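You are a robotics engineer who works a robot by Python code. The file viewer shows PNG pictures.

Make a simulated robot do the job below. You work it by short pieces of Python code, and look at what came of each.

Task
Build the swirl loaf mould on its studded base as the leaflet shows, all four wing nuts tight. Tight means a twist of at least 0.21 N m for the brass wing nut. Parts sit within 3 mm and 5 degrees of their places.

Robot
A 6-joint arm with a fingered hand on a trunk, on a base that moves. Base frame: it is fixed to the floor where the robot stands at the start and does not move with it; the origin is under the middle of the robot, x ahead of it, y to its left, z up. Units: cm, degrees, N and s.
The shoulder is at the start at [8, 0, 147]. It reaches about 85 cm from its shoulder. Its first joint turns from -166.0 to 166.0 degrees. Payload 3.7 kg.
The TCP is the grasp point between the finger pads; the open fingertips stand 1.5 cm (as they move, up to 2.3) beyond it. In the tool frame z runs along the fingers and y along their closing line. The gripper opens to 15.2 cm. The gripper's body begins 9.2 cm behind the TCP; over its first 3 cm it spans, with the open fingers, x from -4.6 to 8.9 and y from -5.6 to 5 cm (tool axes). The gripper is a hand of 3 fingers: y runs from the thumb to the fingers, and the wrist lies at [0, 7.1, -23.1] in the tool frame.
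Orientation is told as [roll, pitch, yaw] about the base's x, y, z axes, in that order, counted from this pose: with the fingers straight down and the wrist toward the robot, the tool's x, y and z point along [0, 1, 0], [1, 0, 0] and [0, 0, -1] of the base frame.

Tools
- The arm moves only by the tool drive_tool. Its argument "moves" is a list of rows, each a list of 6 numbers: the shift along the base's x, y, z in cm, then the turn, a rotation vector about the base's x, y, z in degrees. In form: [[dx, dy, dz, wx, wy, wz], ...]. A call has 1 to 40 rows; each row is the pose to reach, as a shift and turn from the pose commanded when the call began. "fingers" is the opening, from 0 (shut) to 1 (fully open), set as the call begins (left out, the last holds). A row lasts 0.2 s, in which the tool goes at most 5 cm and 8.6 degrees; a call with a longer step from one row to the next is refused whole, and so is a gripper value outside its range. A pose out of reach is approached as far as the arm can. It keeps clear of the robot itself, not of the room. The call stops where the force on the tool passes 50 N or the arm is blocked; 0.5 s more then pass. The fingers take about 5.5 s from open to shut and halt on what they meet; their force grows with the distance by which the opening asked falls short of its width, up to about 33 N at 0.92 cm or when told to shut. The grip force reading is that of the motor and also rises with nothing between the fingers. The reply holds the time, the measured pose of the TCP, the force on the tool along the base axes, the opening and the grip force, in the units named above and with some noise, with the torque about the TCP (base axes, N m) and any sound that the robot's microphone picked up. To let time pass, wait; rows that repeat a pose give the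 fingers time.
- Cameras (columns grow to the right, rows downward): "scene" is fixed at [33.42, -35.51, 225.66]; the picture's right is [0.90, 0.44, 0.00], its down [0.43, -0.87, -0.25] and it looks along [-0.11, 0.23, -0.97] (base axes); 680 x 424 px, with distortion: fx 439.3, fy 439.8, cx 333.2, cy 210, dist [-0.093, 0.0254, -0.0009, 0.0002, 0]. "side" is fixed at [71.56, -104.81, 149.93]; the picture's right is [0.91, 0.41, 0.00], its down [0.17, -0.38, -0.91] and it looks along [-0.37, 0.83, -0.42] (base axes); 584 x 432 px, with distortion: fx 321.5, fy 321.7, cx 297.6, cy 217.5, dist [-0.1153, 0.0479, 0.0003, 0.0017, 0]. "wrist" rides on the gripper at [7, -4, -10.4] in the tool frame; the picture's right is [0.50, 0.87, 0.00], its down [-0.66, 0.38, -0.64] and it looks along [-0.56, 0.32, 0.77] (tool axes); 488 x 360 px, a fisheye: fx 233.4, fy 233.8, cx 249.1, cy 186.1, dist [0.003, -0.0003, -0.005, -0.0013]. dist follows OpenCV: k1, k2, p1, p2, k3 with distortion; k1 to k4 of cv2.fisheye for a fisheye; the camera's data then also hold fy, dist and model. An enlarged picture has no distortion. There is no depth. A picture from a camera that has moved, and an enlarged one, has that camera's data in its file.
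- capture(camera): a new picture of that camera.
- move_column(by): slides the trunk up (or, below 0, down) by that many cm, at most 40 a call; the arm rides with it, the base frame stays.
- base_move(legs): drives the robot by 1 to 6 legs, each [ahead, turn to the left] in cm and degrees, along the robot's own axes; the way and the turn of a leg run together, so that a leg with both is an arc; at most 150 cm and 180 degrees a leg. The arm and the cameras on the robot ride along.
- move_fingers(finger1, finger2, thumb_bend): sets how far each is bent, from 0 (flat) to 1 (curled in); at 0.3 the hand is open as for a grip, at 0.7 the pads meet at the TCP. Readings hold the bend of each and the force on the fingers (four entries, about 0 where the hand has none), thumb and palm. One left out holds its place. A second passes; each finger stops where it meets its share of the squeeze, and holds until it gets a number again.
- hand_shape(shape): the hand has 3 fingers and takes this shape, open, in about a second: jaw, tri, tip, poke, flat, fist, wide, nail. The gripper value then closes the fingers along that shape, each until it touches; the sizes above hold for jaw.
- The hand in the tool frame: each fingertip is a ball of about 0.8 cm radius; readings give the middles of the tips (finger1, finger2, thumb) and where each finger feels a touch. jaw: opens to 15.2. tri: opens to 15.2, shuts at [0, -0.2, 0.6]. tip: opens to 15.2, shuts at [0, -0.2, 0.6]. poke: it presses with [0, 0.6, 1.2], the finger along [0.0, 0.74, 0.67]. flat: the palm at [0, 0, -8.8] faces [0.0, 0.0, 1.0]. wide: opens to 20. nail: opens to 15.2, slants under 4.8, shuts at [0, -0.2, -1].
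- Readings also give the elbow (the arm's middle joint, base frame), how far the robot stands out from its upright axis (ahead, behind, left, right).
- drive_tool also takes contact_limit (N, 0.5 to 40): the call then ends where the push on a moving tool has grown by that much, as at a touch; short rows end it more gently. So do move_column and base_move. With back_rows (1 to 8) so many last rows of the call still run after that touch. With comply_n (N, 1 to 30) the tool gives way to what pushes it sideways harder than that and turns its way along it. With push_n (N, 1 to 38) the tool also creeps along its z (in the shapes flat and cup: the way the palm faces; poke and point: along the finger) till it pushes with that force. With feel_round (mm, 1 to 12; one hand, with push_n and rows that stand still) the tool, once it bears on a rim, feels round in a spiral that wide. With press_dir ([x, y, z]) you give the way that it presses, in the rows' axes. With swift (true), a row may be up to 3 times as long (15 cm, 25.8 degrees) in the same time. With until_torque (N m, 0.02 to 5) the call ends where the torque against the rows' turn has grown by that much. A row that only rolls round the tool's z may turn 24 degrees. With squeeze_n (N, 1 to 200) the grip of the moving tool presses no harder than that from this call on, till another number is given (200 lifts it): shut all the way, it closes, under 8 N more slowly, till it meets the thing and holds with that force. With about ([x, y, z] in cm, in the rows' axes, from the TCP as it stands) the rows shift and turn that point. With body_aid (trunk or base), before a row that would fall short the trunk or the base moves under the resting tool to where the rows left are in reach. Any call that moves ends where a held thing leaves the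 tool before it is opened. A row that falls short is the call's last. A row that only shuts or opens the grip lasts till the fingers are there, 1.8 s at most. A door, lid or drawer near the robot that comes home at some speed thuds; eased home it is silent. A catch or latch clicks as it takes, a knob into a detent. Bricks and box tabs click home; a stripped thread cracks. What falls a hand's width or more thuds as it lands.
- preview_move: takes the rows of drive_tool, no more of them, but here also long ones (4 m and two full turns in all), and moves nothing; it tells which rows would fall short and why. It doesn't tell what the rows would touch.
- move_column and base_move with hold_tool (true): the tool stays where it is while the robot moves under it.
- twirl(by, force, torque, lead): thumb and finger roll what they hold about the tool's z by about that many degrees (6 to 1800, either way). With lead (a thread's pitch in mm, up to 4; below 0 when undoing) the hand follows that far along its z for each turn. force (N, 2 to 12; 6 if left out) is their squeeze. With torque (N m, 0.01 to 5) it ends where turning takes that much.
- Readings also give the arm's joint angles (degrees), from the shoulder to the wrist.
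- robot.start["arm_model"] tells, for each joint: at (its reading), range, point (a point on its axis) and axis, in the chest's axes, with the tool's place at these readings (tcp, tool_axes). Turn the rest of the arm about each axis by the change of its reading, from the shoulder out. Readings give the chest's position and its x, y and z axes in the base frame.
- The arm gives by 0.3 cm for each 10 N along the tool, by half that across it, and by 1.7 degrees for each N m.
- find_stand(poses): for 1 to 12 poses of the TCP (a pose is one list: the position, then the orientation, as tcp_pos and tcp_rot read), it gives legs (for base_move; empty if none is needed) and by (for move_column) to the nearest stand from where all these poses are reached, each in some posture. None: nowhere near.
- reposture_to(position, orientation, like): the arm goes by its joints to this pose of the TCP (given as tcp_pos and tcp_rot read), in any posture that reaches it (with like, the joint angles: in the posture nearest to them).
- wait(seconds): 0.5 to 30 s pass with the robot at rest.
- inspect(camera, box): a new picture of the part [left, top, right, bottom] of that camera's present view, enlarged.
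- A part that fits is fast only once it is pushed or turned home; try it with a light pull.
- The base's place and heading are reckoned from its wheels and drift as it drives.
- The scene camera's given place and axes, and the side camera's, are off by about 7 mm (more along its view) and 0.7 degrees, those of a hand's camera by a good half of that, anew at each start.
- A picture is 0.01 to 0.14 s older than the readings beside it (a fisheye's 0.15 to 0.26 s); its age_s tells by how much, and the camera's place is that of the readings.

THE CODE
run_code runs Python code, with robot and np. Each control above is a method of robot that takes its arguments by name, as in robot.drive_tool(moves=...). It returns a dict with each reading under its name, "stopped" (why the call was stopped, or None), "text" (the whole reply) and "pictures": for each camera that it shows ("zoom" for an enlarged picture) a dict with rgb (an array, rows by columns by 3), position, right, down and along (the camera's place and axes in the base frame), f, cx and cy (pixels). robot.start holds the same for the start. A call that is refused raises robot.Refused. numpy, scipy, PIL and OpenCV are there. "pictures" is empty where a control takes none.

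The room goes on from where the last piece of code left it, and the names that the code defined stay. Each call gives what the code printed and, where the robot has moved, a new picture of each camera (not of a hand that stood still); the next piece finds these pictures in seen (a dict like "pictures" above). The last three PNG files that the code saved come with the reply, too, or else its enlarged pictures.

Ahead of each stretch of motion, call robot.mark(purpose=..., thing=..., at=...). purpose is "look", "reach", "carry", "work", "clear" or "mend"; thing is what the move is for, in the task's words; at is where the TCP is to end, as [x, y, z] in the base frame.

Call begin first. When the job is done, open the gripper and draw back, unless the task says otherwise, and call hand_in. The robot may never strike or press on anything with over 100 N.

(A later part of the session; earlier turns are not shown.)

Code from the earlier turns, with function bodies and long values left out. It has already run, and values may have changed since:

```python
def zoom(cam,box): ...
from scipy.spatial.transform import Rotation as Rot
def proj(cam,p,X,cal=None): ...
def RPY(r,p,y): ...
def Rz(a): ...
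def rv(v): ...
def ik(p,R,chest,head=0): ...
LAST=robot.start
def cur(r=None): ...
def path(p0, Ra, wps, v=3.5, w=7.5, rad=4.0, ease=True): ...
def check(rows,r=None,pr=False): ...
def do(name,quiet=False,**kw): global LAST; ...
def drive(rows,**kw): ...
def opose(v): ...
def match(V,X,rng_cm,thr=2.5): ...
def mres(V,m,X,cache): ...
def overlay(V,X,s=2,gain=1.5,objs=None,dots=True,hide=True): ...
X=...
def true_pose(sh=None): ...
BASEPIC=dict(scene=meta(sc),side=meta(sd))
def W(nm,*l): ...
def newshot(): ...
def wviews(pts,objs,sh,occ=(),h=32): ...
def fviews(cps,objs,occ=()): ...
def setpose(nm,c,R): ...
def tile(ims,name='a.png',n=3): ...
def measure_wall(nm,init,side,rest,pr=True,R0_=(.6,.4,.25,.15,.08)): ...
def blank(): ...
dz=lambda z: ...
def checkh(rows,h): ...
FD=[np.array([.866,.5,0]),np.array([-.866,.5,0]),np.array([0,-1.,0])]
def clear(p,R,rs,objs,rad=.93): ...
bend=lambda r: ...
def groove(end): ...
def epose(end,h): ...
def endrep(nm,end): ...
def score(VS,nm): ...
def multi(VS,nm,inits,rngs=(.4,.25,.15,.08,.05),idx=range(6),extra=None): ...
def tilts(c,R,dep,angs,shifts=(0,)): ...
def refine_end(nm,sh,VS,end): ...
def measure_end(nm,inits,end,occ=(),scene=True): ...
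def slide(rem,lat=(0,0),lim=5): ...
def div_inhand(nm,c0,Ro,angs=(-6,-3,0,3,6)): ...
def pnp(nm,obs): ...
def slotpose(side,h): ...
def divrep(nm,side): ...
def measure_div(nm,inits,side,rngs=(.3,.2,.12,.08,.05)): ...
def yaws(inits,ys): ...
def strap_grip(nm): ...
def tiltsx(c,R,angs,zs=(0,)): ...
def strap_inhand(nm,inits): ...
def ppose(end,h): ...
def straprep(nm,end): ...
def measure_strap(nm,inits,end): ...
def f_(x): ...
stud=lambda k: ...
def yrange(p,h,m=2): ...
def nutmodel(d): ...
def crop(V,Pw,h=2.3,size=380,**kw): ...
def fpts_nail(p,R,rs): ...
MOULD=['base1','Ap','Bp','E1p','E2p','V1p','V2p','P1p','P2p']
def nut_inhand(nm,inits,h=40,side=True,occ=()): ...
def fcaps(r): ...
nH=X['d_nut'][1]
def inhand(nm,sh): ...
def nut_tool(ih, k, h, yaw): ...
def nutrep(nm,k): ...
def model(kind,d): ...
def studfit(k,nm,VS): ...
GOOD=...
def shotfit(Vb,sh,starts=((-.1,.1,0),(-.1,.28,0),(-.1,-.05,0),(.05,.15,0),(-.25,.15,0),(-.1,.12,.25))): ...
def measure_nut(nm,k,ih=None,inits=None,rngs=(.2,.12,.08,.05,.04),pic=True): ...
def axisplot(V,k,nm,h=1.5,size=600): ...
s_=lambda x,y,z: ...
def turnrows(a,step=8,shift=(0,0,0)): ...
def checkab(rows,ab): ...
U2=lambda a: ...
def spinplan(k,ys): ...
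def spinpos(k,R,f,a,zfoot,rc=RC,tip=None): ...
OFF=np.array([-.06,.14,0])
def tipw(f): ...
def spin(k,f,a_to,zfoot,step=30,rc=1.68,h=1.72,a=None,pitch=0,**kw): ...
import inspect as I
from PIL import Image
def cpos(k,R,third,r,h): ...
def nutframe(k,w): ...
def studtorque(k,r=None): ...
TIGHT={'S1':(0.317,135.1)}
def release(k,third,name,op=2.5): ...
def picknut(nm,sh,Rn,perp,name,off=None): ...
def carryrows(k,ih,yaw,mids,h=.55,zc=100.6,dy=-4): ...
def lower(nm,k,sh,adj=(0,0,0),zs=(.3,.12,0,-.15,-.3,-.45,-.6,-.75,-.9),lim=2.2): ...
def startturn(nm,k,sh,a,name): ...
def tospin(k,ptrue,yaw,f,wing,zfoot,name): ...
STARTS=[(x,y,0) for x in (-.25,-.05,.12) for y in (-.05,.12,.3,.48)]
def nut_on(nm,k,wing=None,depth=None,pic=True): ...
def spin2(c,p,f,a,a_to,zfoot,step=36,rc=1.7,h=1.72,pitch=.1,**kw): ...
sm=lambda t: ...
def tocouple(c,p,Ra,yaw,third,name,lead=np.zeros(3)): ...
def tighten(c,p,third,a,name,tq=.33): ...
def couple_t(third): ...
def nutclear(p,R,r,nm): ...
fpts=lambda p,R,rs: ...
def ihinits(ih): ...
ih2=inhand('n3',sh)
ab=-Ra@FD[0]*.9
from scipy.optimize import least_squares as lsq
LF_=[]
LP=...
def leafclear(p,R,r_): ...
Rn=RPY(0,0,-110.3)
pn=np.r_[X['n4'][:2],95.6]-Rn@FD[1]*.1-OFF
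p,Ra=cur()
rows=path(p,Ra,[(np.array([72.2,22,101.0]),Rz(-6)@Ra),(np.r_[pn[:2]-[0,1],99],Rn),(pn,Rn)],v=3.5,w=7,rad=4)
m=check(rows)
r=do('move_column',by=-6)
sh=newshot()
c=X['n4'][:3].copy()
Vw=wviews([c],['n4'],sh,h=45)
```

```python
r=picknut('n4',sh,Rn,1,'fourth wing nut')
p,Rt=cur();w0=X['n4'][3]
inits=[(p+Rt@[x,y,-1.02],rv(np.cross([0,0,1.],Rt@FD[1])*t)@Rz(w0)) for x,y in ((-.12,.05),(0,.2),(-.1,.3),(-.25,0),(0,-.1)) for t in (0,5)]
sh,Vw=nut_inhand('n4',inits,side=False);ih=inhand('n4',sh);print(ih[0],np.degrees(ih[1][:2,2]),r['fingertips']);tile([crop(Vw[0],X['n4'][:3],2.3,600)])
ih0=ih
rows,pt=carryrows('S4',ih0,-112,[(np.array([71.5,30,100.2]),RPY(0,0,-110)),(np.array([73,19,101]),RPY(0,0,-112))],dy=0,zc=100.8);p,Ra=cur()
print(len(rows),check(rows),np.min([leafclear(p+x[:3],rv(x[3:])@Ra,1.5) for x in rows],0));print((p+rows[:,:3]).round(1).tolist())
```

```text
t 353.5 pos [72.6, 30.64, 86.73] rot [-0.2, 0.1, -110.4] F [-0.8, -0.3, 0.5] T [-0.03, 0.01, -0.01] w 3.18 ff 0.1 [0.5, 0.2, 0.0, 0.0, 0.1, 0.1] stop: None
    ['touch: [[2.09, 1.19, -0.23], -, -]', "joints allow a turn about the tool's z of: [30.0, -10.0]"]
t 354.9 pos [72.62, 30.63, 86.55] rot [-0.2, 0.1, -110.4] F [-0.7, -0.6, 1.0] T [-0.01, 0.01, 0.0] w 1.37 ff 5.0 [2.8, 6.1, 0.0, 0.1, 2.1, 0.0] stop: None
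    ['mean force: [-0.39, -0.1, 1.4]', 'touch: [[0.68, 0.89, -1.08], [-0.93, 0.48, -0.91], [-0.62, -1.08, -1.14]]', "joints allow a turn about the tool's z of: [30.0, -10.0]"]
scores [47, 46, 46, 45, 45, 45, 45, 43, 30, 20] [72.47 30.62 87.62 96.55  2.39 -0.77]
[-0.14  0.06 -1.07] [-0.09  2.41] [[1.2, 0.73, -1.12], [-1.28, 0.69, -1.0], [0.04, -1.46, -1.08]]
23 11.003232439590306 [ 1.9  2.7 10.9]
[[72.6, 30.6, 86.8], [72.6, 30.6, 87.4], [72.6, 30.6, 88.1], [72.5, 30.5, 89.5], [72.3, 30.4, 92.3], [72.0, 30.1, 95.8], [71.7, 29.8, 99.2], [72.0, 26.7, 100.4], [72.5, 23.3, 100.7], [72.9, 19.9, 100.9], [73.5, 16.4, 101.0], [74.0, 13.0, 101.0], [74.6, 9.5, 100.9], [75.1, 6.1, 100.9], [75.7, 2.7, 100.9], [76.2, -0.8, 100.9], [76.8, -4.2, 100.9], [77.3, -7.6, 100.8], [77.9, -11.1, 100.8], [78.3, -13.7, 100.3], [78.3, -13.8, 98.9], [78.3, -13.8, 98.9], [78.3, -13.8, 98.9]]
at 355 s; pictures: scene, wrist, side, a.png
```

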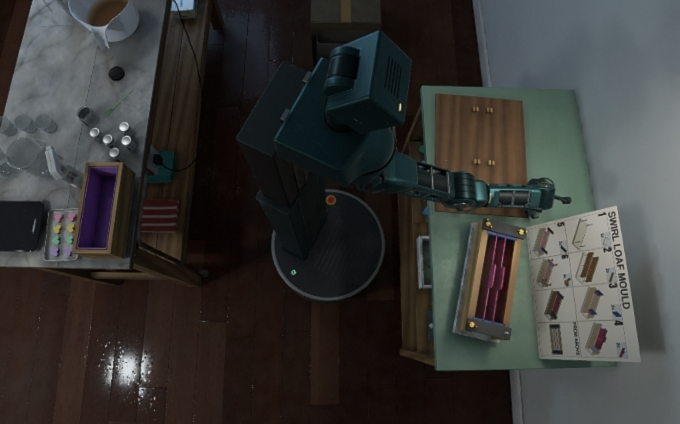

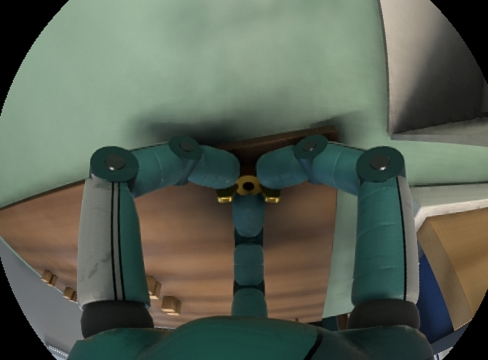

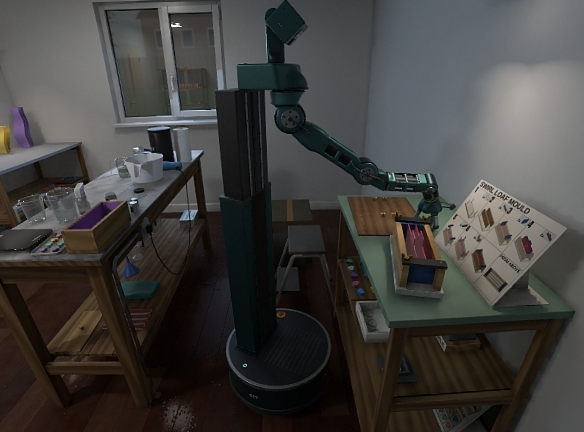

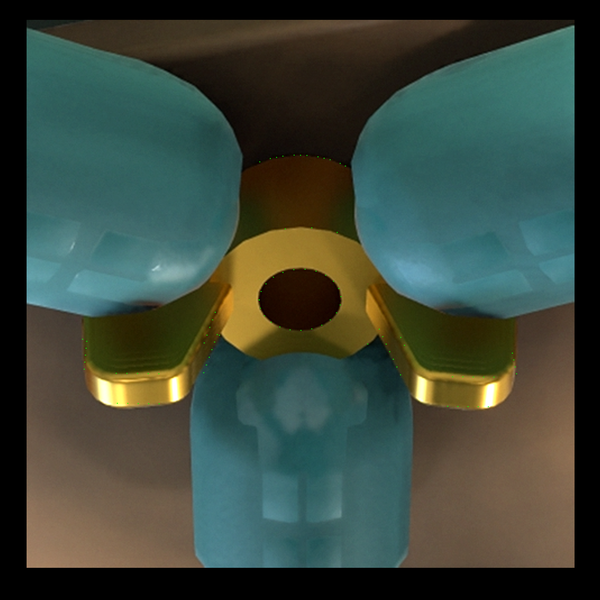

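```python
ih0=(np.array([-.15,.11,-1.06]),Rt.T@rv(np.cross([0,0,1.],Rt@FD[1])*2.5)@Rz(97))
rows,pt=carryrows('S4',ih0,-108,[(np.array([71.5,30,100.2]),RPY(0,0,-110)),(np.array([73,19,101.2]),RPY(0,0,-110))],dy=0,zc=100.9,h=.65)
rows=np.vstack([rows[:-3],rows[-4]*.35+rows[-3]*.65,rows[-3:]]);m=check(rows);print(m);assert m>1
robot.mark(purpose='carry',thing='fourth wing nut',at=np.r_[pt[:2],97.6].round(2).tolist())
r=drive(rows)
sh,Vw,Vf,Vb=measure_nut('n4','S4',inits=ihinits(ih0),pic=False);VV=studfit('S4','n4',Vw+Vf[:1]);ih=inhand('n4',sh);print(ih[0],np.degrees(ih[1][:2,2]))
tile([crop(Vw[0],X['n4'][:3],2.3,500),axisplot(Vw[0],'S4','n4',size=500),axisplot(Vf[0],'S4','n4',h=2.5,size=500)])
```

```text
9.647543952383145
t 359.8 pos [78.29, -13.87, 99.0] rot [-2.4, -1.5, -108.1] F [0.3, -0.2, -1.0] T [0.02, -0.01, -0.03] w 1.29 ff 5.6 [2.9, 5.1, 0.0, 0.1, 2.5, 0.0] stop: None
    ['mean force: [0.08, 0.0, -0.23]', 'touch: [[0.67, 0.84, -1.13], [-0.81, 0.42, -1.05], [-0.54, -0.99, -1.02]]', "joints allow a turn about the tool's z of: [70.0, 0.0]"]
shot [314, 305, 304, 302, 197, 196, 192, 181, 180, 103, 98, 87] [-0.17  0.26  0.06  0.02 -0.04  0.12]
scores [65, 52, 52, 50, 37, 34] [ 77.97 -13.63 100.13 100.63   0.24  -2.19]
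 foot-stud [-0.124, 0.018, 0.719] tilt [-2.37 -0.22] wing 100.9
 stud seen - model [-0.014, 0.058] [26, 26] foot - stud seen [-0.11, -0.04, 0.719]
[-0.18  0.09 -1.06] [-4.54  2.42]
at 360 s; pictures: scene, wrist, side, a.png
```

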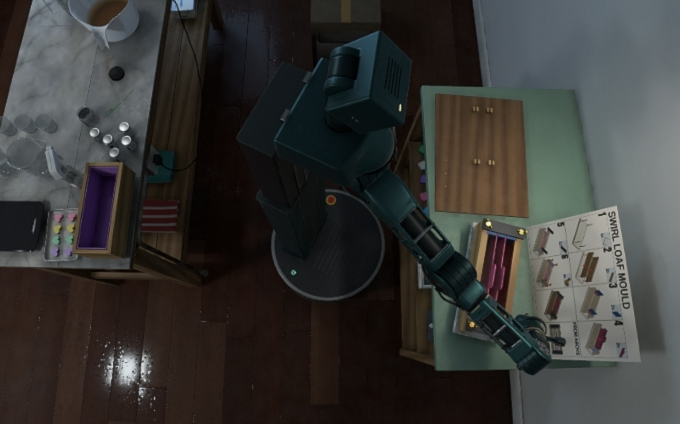

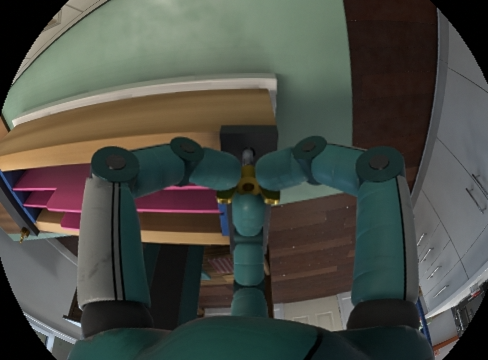

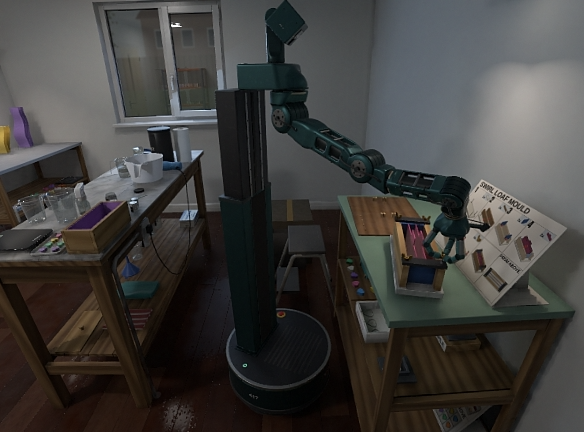

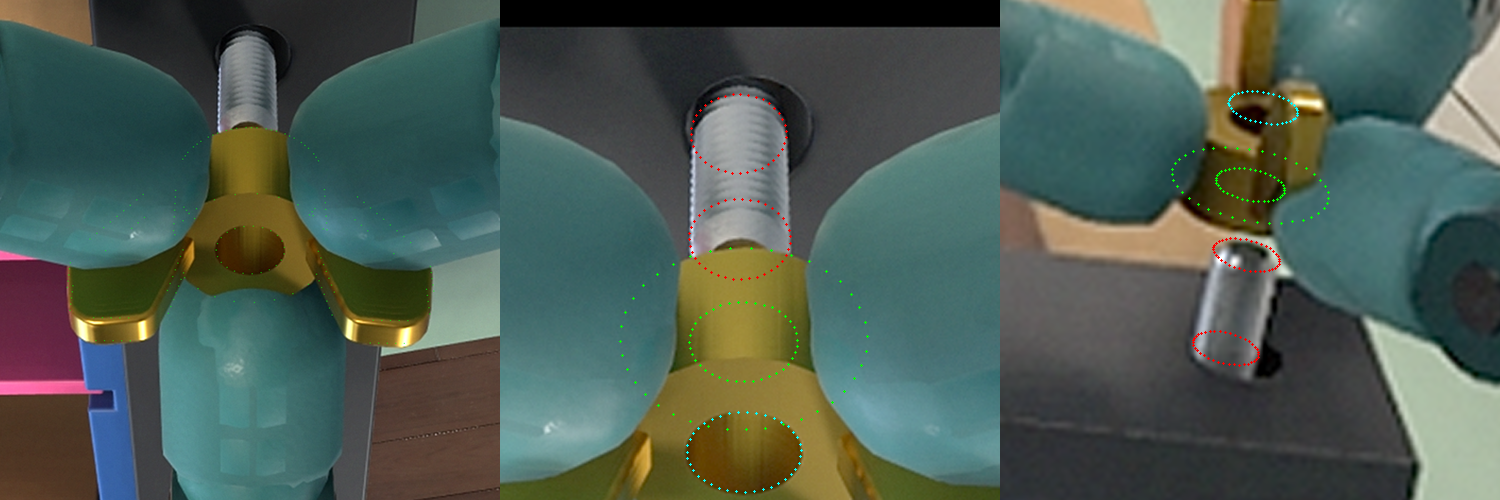

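```python
r=lower('n4','S4',sh,(.02,0,0),zs=(.35,.12,0,-.15,-.3,-.45,-.6,-.75,-.88))
sh,Vw,Vf,Vb=measure_nut('n4','S4',inits=ihinits(ih),pic=False);ih2=inhand('n4',sh);print(ih2[0],np.degrees(ih2[1][:2,2]))
tile([crop(Vw[0],X['n4'][:3],2.3,500),axisplot(Vw[0],'S4','n4',size=500),axisplot(Vf[0],'S4','n4',h=2.5,size=500)])
print(spinplan('S4',range(-180,-90,5)))
```

```text
[ 0.12  0.04 -0.37 -0.22  2.37  0.  ] -99
Traceback (most recent call last):
  File "code148", line 1, in <module>
    r=lower('n4','S4',sh,(.02,0,0),zs=(.35,.12,0,-.15,-.3,-.45,-.6,-.75,-.88))
  File "code123", line 3, in lower
    rows=[np.r_[X['st'][:3]+adj+[0,0,z]+Rc@(p-foot)-p,np.degrees(w)] for z in zs];m=check(rows);print(np.round(rows[0],2),m);assert m>0
                                                                                                                                    ^^^
AssertionError
at 360 s; pictures: none, as the robot has not moved
```

```python
print(LAST['joint angles'])
def lowrows(nm,sh,adj,zs,dy,k=1):
    p,Ra=true_pose(sh);c,Rn_=opose(X[nm]);foot=W(nm,0,0,-nH);w=np.cross(Rn_[:,2],[0,0,1.])*k;rows=[]
    for i,z in enumerate(zs):
        s=min(1,(i+1)/2);Rc=Rz(dy*s)@Rot.from_rotvec(w*s).as_matrix();rows.append(np.r_[X['st'][:3]+adj+[0,0,z]+Rc@(p-foot)-p,Rot.from_matrix(Rc).as_rotvec(degrees=True)])
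    return rows
ZL=(.55,.35,.15,0,-.15,-.3,-.45,-.6,-.75,-.88)
for dy in (0,-6,-10,-14,-16):
    rows=lowrows('n4',sh,(.02,0,0),ZL,dy);p0,Ra=cur();so=ik(p0+rows[-1][:3],rv(rows[-1][3:])@Ra,np.array(LAST['chest position']));print(dy,check(rows),so[0][1].round(1) if so else None)
print(robot.preview_move(moves=np.round(lowrows('n4',sh,(.02,0,0),ZL,-14),3).tolist())['text'])
```

```text
[20.4, 64.7, 0.0, 30.0, 38.7, -96.8, 92.7]
0 -99 None
-6 -99 None
-10 20.84343375510427 [ 20.1  64.8   0.   25.9  37.8 -89.3  99.7]
-14 20.88363727047188 [ 20.1  62.1   0.   32.   37.6 -89.5 104.9]
-16 20.962400333622327 [ 20.1  61.    0.   34.4  37.4 -89.3 107.3]
every row is in reach
fingertips at the last pose, as now bent (base frame): [[79.1, -15.0, 98.4], [77.1, -13.8, 98.5], [79.3, -12.7, 98.5]]
at 360 s; pictures: scene, wrist, side
```

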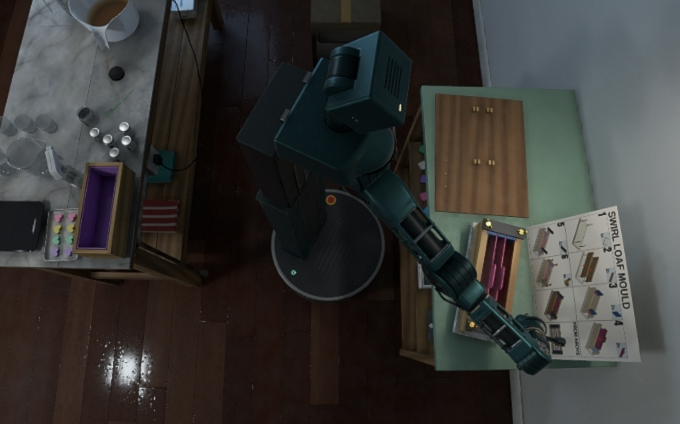

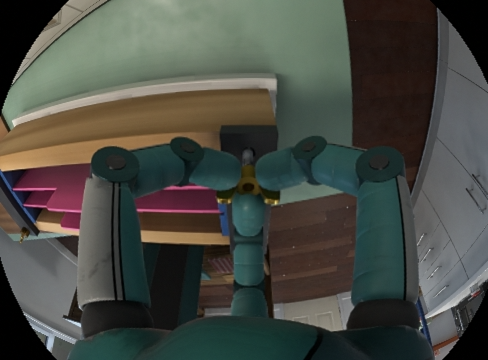

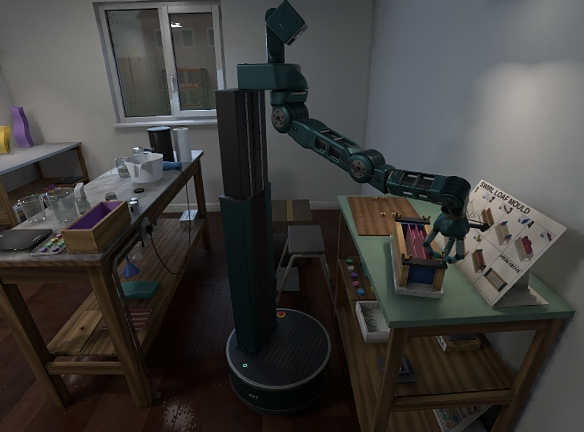

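```python
rows=lowrows('n4',sh,(.02,0,0),ZL,-12);assert check(rows)>1
r=drive(rows,contact_limit=2.2)
sh,Vw,Vf,Vb=measure_nut('n4','S4',inits=ihinits(ih),pic=False);ih2=inhand('n4',sh);print(ih2[0],np.degrees(ih2[1][:2,2]))
tile([crop(Vw[0],X['n4'][:3],2.3,500),axisplot(Vw[0],'S4','n4',size=500),axisplot(Vf[0],'S4','n4',h=2.5,size=500)])
print(spinplan('S4',range(-180,-90,5)))
```

```text
t 362.6 pos [78.43, -13.76, 97.53] rot [-4.5, -2.1, -119.7] F [0.0, -0.1, 1.0] T [-0.02, 0.0, 0.0] w 1.29 ff 5.2 [3.4, 5.2, 0.0, 0.0, 2.9, 0.0] stop: stopped in row 10: the force on the tool changed by as much as was asked; the commanded pose now lies on the row's line, as far along as the tool got
    ['touch: [[0.63, 0.82, -1.09], [-0.9, 0.39, -0.99], [-0.52, -1.02, -1.16]]', "joints allow a turn about the tool's z of: [60.0, 0.0]", "stopped in row 10: the force on the tool changed by as much as was asked; the commanded pose now lies on the row's line, as far along as the tool got"]
shot [573, 573, 479, 455, 428, 406, 368, 322, 289, 276, 212, 211] [-0.14  0.21 -0.01 -0.23  0.14  0.17]
scores [73, 65, 57, 51, 43, 40] [ 78.12 -13.58  98.65  90.61  -0.42  -2.22]
 foot-stud [0.018, 0.054, -0.765] tilt [-2.24  0.45] wing 90.6
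[-0.22  0.16 -1.11] [-6.68  3.09]
[(-180, 1, 8.5, 2.9), (-175, 0, 5.0, 2.9), (-175, 1, 13.7, 2.9), (-170, 0, 9.8, 2.5), (-170, 1, 18.9, 2.9), (-170, 2, 13.8, 0.7), (-165, 0, 14.5, 1.9), (-165, 1, 21.5, 2.9), (-165, 2, 18.7, 0.8), (-160, 0, 19.1, 1.5), (-160, 1, 17.4, 2.9), (-155, 0, 23.6, 1.4), (-155, 1, 12.4, 2.9), (-150, 0, 24.7, 1.5), (-150, 1, 5.7, 2.9), (-145, 0, 22.5, 1.6), (-140, 0, 20.2, 1.7), (-135, 0, 17.8, 1.7), (-130, 0, 15.4, 1.7), (-125, 0, 12.8, 1.7), (-120, 0, 10.2, 1.7), (-115, 0, 7.5, 1.6), (-110, 0, 4.9, 0.8)]
at 363 s; pictures: scene, wrist, side, a.png
```

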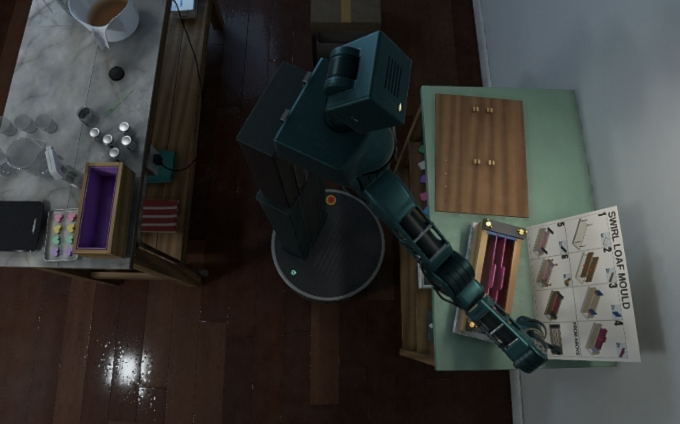

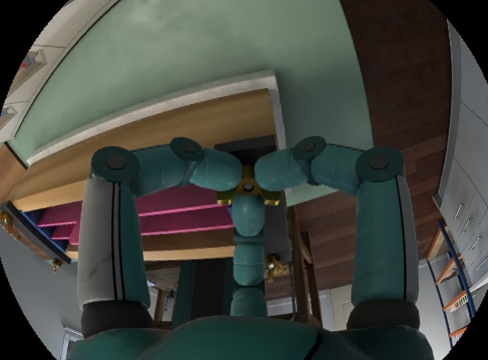

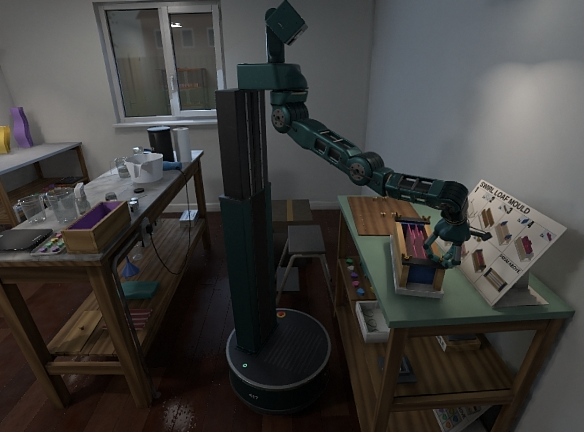

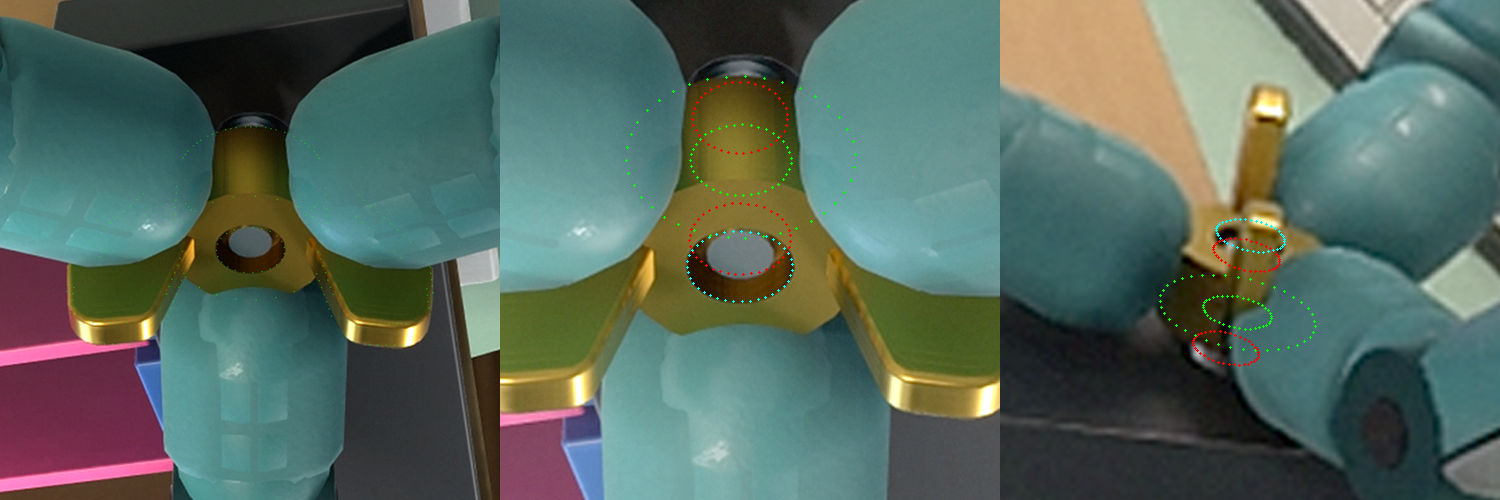

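```python
c4=X['n4'][:3].copy()
r=startturn('n4','S4',sh,-58,'fourth wing nut');assert r['stopped'] is None
ptrue=c4-[0,0,.06]-cur()[1]@[-.2,.14,-1.11];print(ptrue-cur()[0])
a0,pt=tospin('S4',ptrue+np.r_[(stud('S4')-c4)[:2],0],-117,0,33,stud('S4')[2]-.83,'fourth wing nut')
sh,Vw,Vf=nut_on('n4','S4',wing=[23,33,43],depth=(.75,.9))
print('true-plan',true_pose(sh)[0]-pt,LAST['fingertips'])
```

```text
[-0.17 -0.03  0.73] 8.878327636001757
t 364.7 pos [78.28, -13.85, 97.63] rot [-4.7, -2.1, -177.9] F [-1.9, 2.5, 1.7] T [-0.01, 0.01, 0.03] w 1.21 ff 4.8 [3.8, 6.4, 0.2, 0.1, 1.9, 0.0] stop: None
    ['touch: [[0.45, 0.83, -1.05], [-0.74, 0.41, -1.0], [-0.24, -0.77, -1.07]]', "joints allow a turn about the tool's z of: [0.0, -60.0]"]
[-0.06  0.16 -0.17]
a0 -57 margin 7.867335980329415 16
t 369.8 pos [76.63, -11.26, 99.91] rot [0.0, -0.1, -116.8] F [-0.1, -0.3, 0.2] T [0.0, 0.01, -0.01] w 7.47 ff 0.2 [0.0, 0.0, 0.1, 0.1, 0.1, 0.0] stop: None
    ["joints allow a turn about the tool's z of: [60.0, -40.0]"]
shot [610, 582, 562, 521, 433, 433, 358, 318, 289, 274, 272, 203] [-0.12  0.21 -0.08 -0.06  0.01  0.27]
scores [111, 111, 85, 81, 63, 58] [ 78.05 -13.57  98.56  33.43   0.     0.  ]
 foot-stud [-0.083, 0.069, -0.855] tilt [0. 0.] wing 33.4
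true-plan [-0.03  0.14 -0.19] [[4.04, 2.35, 0.58], [-4.04, 2.36, 0.58], [-0.05, -4.66, 0.6]]
at 370 s; pictures: scene, wrist, side, a.png
```

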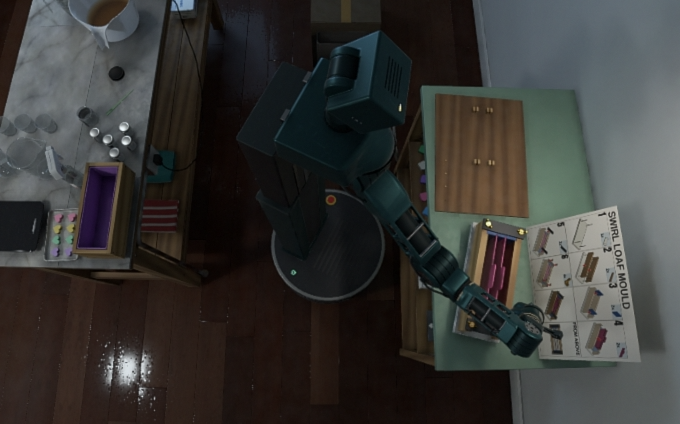

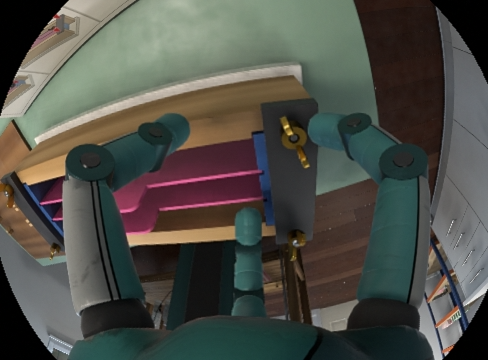

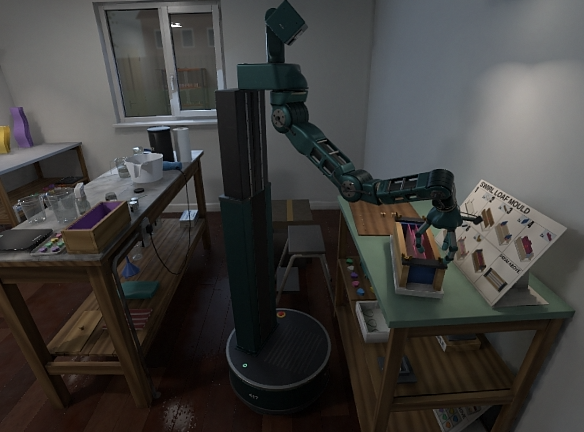

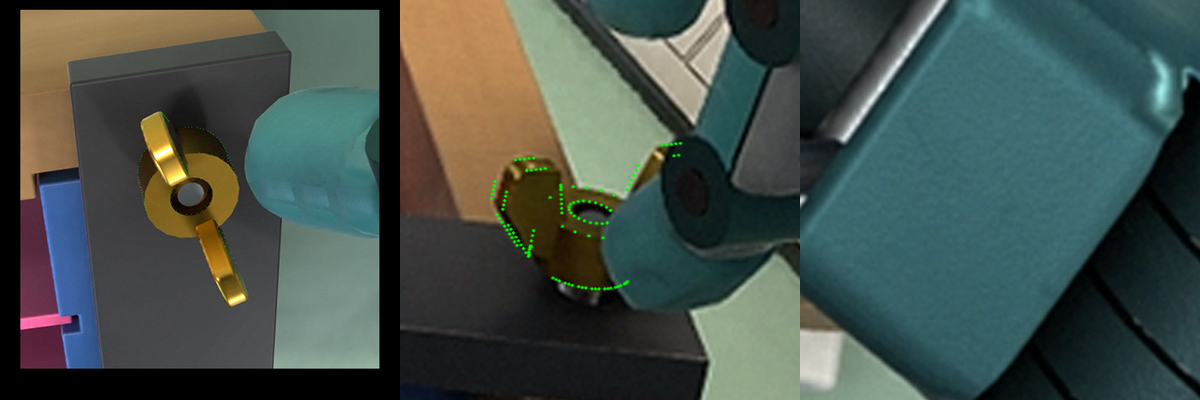

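```python
pv,RSP=true_pose(sh);p=pt+[-.03,.11,-.12];c4=np.array([78.07,-13.58,98.6]);zf=stud('S4')[2]-.84
robot.mark(purpose='work',thing='fourth wing nut',at=(p-[0,0,.35]).round(2).tolist())
r,p=spin2(c4,p,0,a0,-1152,zf)
sh,Vw,Vf=nut_on('n4','S4',depth=(1.0,1.15));print(true_pose(sh)[0]-p)
if r['stopped'] is None and 1<r['finger forces'][0]<5:
    r,p=spin2(c4,p,0,a0-1152,-900,zf-.3,step=30,contact_limit=8)
    sh,Vw,Vf=nut_on('n4','S4',depth=(1.22,));print(true_pose(sh)[0]-p)
```

```text
t 376.7 pos [74.82, -12.01, 99.81] rot [0.6, -0.1, -117.1] F [4.1, -6.3, 2.0] T [-0.11, -0.09, -0.1] w 8.23 ff 0.0 [7.4, 0.0, 0.0, 0.0, 0.0, 0.0] stop: None
    ['touch: [[4.88, 2.5, 0.76], -, -]', "joints allow a turn about the tool's z of: [60.0, -20.0]"]
 tip angle -97 radius 2.5 z over strap 1.83 off [-0.37  0.96 -0.13]
shot [101, 94, 94, 92, 81, 79, 77, 76, 74, 71, 60, 51] [-0.08  0.34 -0.12  0.28  0.08 -0.24]
scores [20, 17, 15, 15, 15, 15, 14, 14, 13, 13, 13, 13, 13, 13, 13, 12, 11, 11] [ 78.14 -13.65  98.46 117.5    0.     0.  ]
 foot-stud [0.002, -0.012, -0.957] tilt [0. 0.] wing 117.5
[ 0.28 -0.62  0.01]
at 378 s; pictures: scene, wrist, side, a.png
```

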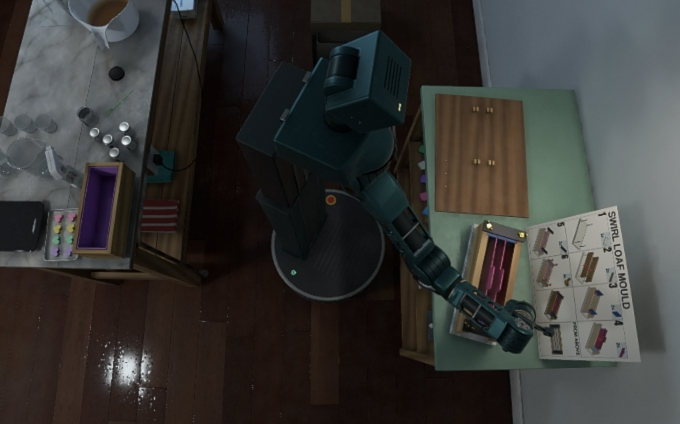

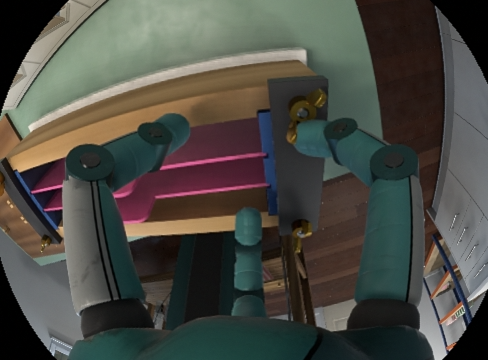

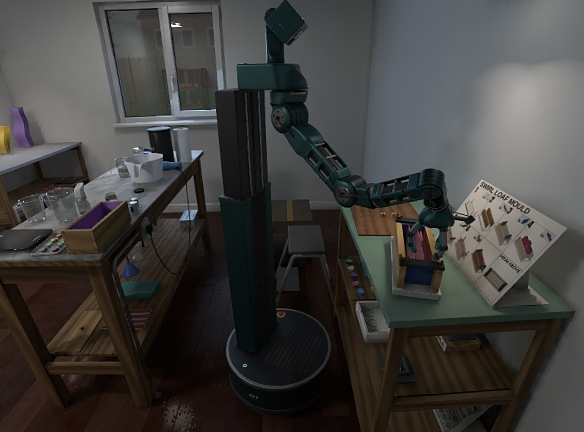

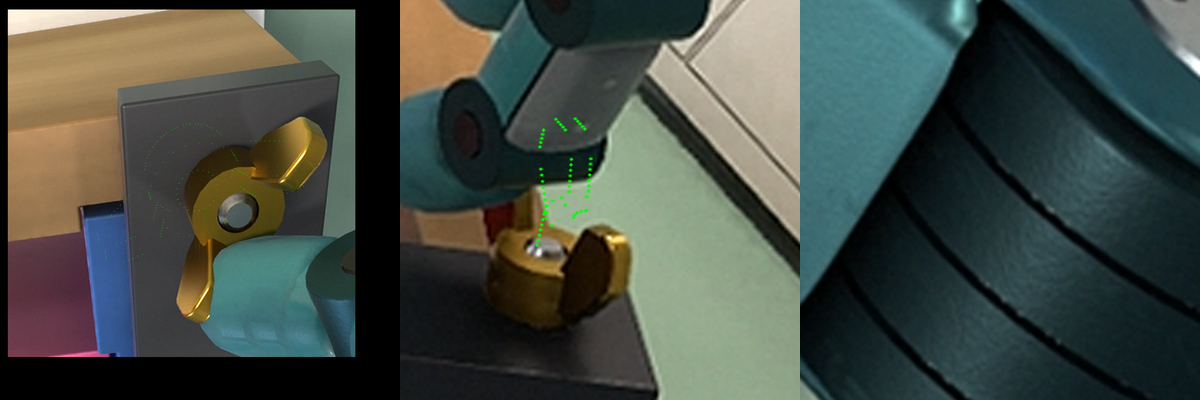

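```python
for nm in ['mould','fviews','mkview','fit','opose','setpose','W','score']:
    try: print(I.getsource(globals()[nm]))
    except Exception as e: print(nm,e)
print(MOULD,{k:np.round(v,2).tolist() for k,v in GOOD.items()} if isinstance(GOOD,dict) else GOOD)
print({k:X[k].round(2).tolist() for k in MOULD})
ims=[zoom('scene',[420,200,560,360])['rgb'],zoom('side',[370,200,480,310])['rgb'],zoom('side',[420,245,455,272])['rgb']]
for i,im in enumerate(ims): Image.fromarray(im).save('z%d.png'%i)
```

```text
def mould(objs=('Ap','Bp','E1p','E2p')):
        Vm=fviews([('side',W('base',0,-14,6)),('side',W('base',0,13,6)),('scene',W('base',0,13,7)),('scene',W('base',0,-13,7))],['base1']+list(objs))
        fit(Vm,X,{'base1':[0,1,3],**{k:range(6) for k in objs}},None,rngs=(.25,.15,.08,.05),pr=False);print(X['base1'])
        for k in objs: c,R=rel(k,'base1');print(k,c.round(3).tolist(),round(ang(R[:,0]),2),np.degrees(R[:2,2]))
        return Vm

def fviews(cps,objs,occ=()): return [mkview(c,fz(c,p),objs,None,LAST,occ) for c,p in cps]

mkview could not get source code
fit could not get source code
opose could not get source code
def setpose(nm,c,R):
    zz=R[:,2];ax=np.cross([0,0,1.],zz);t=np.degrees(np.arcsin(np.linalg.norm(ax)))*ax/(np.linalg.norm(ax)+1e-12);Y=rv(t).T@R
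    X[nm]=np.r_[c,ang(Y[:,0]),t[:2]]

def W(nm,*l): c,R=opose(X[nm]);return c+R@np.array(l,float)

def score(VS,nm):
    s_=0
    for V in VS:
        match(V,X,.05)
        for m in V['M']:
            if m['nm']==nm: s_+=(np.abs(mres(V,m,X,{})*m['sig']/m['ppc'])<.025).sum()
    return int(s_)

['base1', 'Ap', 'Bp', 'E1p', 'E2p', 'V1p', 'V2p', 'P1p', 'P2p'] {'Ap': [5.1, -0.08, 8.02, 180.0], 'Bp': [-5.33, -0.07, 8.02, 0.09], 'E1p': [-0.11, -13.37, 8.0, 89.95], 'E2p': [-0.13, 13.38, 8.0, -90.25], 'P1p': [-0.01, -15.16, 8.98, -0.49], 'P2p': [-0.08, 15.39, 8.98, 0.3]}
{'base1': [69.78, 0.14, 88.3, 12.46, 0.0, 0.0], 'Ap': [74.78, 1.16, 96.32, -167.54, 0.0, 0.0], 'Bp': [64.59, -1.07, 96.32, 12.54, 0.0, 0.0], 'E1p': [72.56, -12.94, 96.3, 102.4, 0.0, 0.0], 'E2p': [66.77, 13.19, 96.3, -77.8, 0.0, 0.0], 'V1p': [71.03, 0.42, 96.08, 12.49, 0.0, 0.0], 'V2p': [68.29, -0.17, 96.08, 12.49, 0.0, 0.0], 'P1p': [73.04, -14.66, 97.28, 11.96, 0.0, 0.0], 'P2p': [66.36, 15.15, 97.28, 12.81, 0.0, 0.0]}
at 378 s; pictures: z0.png, z1.png, z2.png
```

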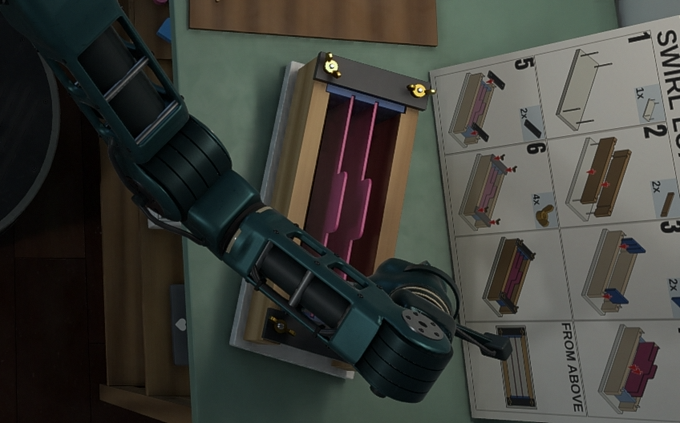

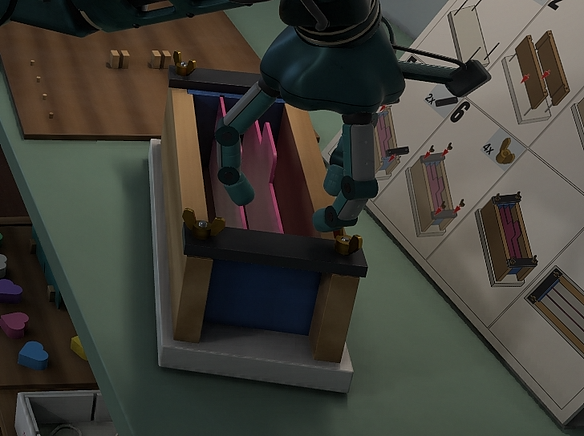

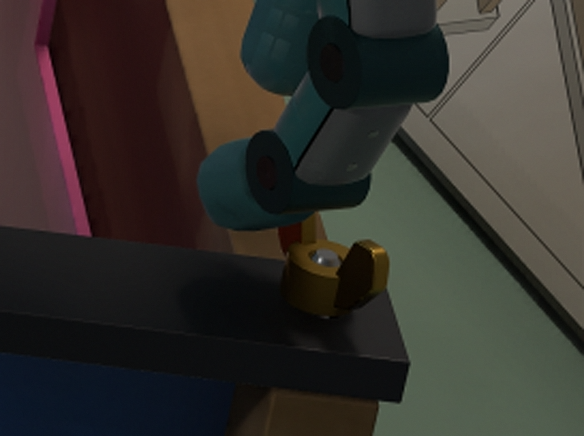

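```python
base_old=X['base1'].copy()
RELS={}
cb,Rb=opose(X['base1'])
for k in MOULD[1:]+['n1','n2','n3']:
    c,R=opose(X[k]);RELS[k]=(Rb.T@(c-cb),Rb.T@R)
def setbase(x):
    X['base1']=np.array(x,float);cb,Rb=opose(X['base1'])
    for k,(c,R) in RELS.items(): setpose(k,cb+Rb@c,Rb@R)
def rigid(Vm,starts,rngs=(.5,.3,.2,.12,.06)):
    res=[]
    for s0 in starts:
        setbase(s0)
        for rg in rngs:
            for V in Vm: match(V,X,rg)
            def f(q):
                x=X['base1'].copy();x[[0,1,3]]=q;setbase(x);return np.concatenate([mres(V,m,X,{}) for V in Vm for m in V['M']])
            s=lsq(f,X['base1'][[0,1,3]],loss='cauchy',f_scale=2,max_nfev=12);f(s.x)
        sc=0
        for V in Vm:
            match(V,X,.06);sc+=sum((np.abs(mres(V,m,X,{})*m['sig']/m['ppc'])<.04).sum() for m in V['M'])
        res.append((int(sc),X['base1'].copy()))
    res.sort(key=lambda x:-x[0]);setbase(res[0][1]);print([(a,b[[0,1,3]].round(2).tolist()) for a,b in res])
B_=lambda *l:W('base1',*l)
Vm=fviews([('side',B_(0,-14,6)),('side',B_(0,13,6)),('scene',B_(0,13,7)),('scene',B_(0,-13,7))],MOULD)
rigid(Vm,[base_old+[a,b,0,c,0,0] for a,b,c in ((-.2,-.7,-1.2),(-.1,-.5,-.8),(-.3,-.9,-1.6),(0,-.9,-1.2))])
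print('shift',X['base1']-base_old,stud('S4'))
tile([overlay(V,X,1,1.6) for V in Vm[:2]],name='m1.png');tile([overlay(V,X,1,1.6) for V in Vm[2:]],name='m2.png')
sh,Vw,Vf=nut_on('n4','S4',wing=[120,130,140,150],depth=(1.0,1.15));pv,Rv=true_pose(sh);print(pv-p)
print([(pv+Rv@t-W('n4',0,0,-nH)).round(2).tolist() for t in np.array(LAST['fingertips'])])
print([(Rz(-X['n4'][3])@(pv+Rv@t-W('n4',0,0,-nH))).round(2).tolist() for t in np.array(LAST['fingertips'])],LAST['fingertips'],LAST['joint angles'])
```

```text
[(1731, [69.77, -0.61, 10.34]), (1731, [69.77, -0.61, 10.34]), (1731, [69.77, -0.61, 10.34]), (1731, [69.77, -0.61, 10.34])]
shift [-0.01 -0.76  0.   -2.11  0.    0.  ] [ 77.61 -14.7   98.52]
shot [637, 491, 481, 456, 362, 359, 348, 329, 265, 245, 188, 130] [-0.4   0.15 -0.2  -0.07  0.04 -0.28]
scores [91, 83, 70, 64, 62, 61, 56, 55] [ 77.54 -14.64  98.37 154.29   0.     0.  ]
 foot-stud [-0.075, 0.062, -1.052] tilt [0. 0.] wing 154.3
[-0.03 -0.82 -0.07]
[[0.15, -2.29, 1.65], [-7.78, 2.53, 1.52], [-1.01, 6.93, 1.52]]
[[-1.13, 2.0, 1.65], [8.11, 1.09, 1.52], [3.92, -5.81, 1.52]] [[5.22, 3.0, 0.55], [-4.04, 2.36, 0.58], [-0.05, -4.66, 0.6]] [20.2, 47.2, 0.0, 69.2, 41.1, -105.3, 112.1]
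at 378 s; pictures: m1.png, m2.png, a.png
```

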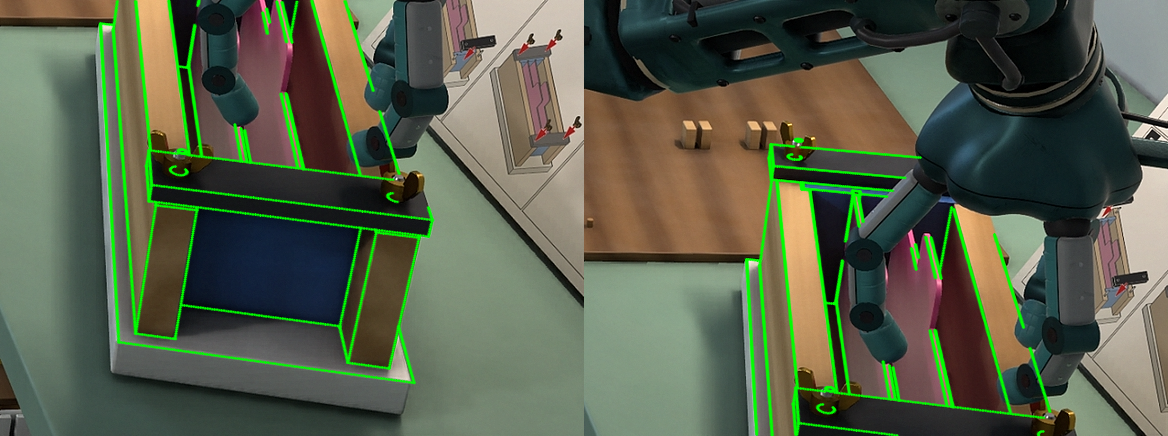

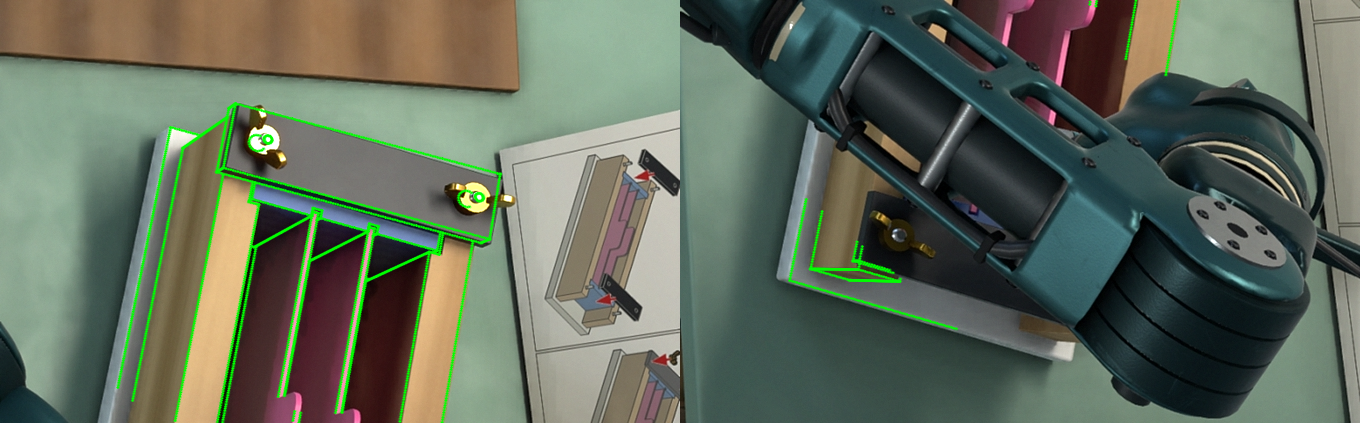

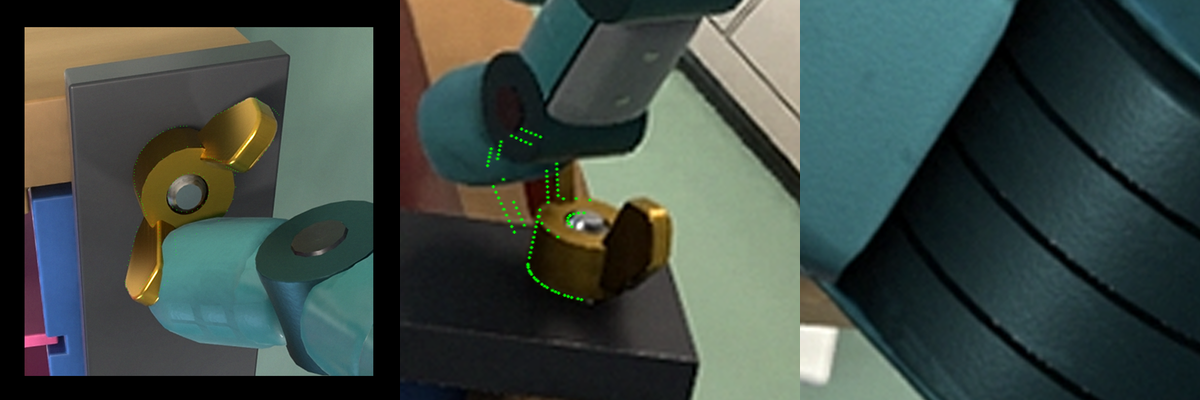

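```python
r=do('wait',seconds=.5);print(r['text'])
sh,Vw,Vf=nut_on('n4','S4',wing=[90,100,110,120,130],depth=(1.0,1.15));pv,Rv=true_pose(sh);print(pv-p)
print([(pv+Rv@t-W('n4',0,0,-nH)).round(2).tolist() for t in np.array(LAST['fingertips'])])
print([(Rz(-X['n4'][3])@(pv+Rv@t-W('n4',0,0,-nH))).round(2).tolist() for t in np.array(LAST['fingertips'])])
```

```text
t 378.3 pos [74.46, -11.41, 99.67] rot [0.1, 0.0, -117.0] F [-3.2, 1.6, 2.7] T [-0.04, -0.02, -0.06] w 7.41 ff 0.0 [4.6, 0.0, 0.0, 0.0, 0.1, 0.0] stop: None
    ['mean force: [-2.06, 0.49, 1.04]', 'touch: [[3.71, 1.38, 0.96], -, -]']
clock: 378.3
tcp_pos: [74.46, -11.41, 99.67]
tcp_rot: [0.1, 0.0, -117.0]
force: [-3.2, 1.6, 2.7]
mean force: [-2.06, 0.49, 1.04]
wrist_torque: [-0.04, -0.02, -0.06]
gripper_width: 7.41
finger_force: 0.0
shape: nail
bend: [0.55, 0.5, 0.5]
finger forces: [4.6, 0.0, 0.0, 0.0, 0.1, 0.0]
fingertips: [[3.2, 1.85, 0.45], [-4.04, 2.36, 0.58], [-0.05, -4.66, 0.6]]
touch: [[3.71, 1.38, 0.96], -, -]
joint angles: [20.0, 46.9, 0.0, 69.4, 41.4, -105.6, 112.5]
elbow: [47.74, -9.05, 114.39]
trunk travel left (down, up): [-71.1, 12.9]
robot x, y, heading: [14.08, -0.14, 0.0]
stands out: [71.3, 26.8, 30.4, 30.4]
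chest position: [13.98, -0.02, 134.96]
chest axes: [[1.0, 0.0032, 0.001], [-0.0032, 1.0, -0.0003], [-0.001, 0.0003, 1.0]]
shot [556, 542, 521, 502, 426, 422, 377, 342, 304, 283, 235, 106] [-0.1   0.27  0.   -0.05 -0.01  0.12]
scores [108, 97, 94, 94, 76, 69, 63, 60, 48, 47] [ 77.5  -14.65  98.4  121.69   0.     0.  ]
 foot-stud [-0.115, 0.049, -1.018] tilt [0. 0.] wing 121.7
[-0.1  -0.09 -0.  ]
[[-1.12, 0.42, 1.73], [-7.81, 3.24, 1.58], [-1.08, 7.69, 1.57]]
[[0.95, 0.74, 1.73], [6.86, 4.95, 1.58], [7.11, -3.13, 1.57]]
at 378 s; pictures: scene, wrist, side, a.png
```

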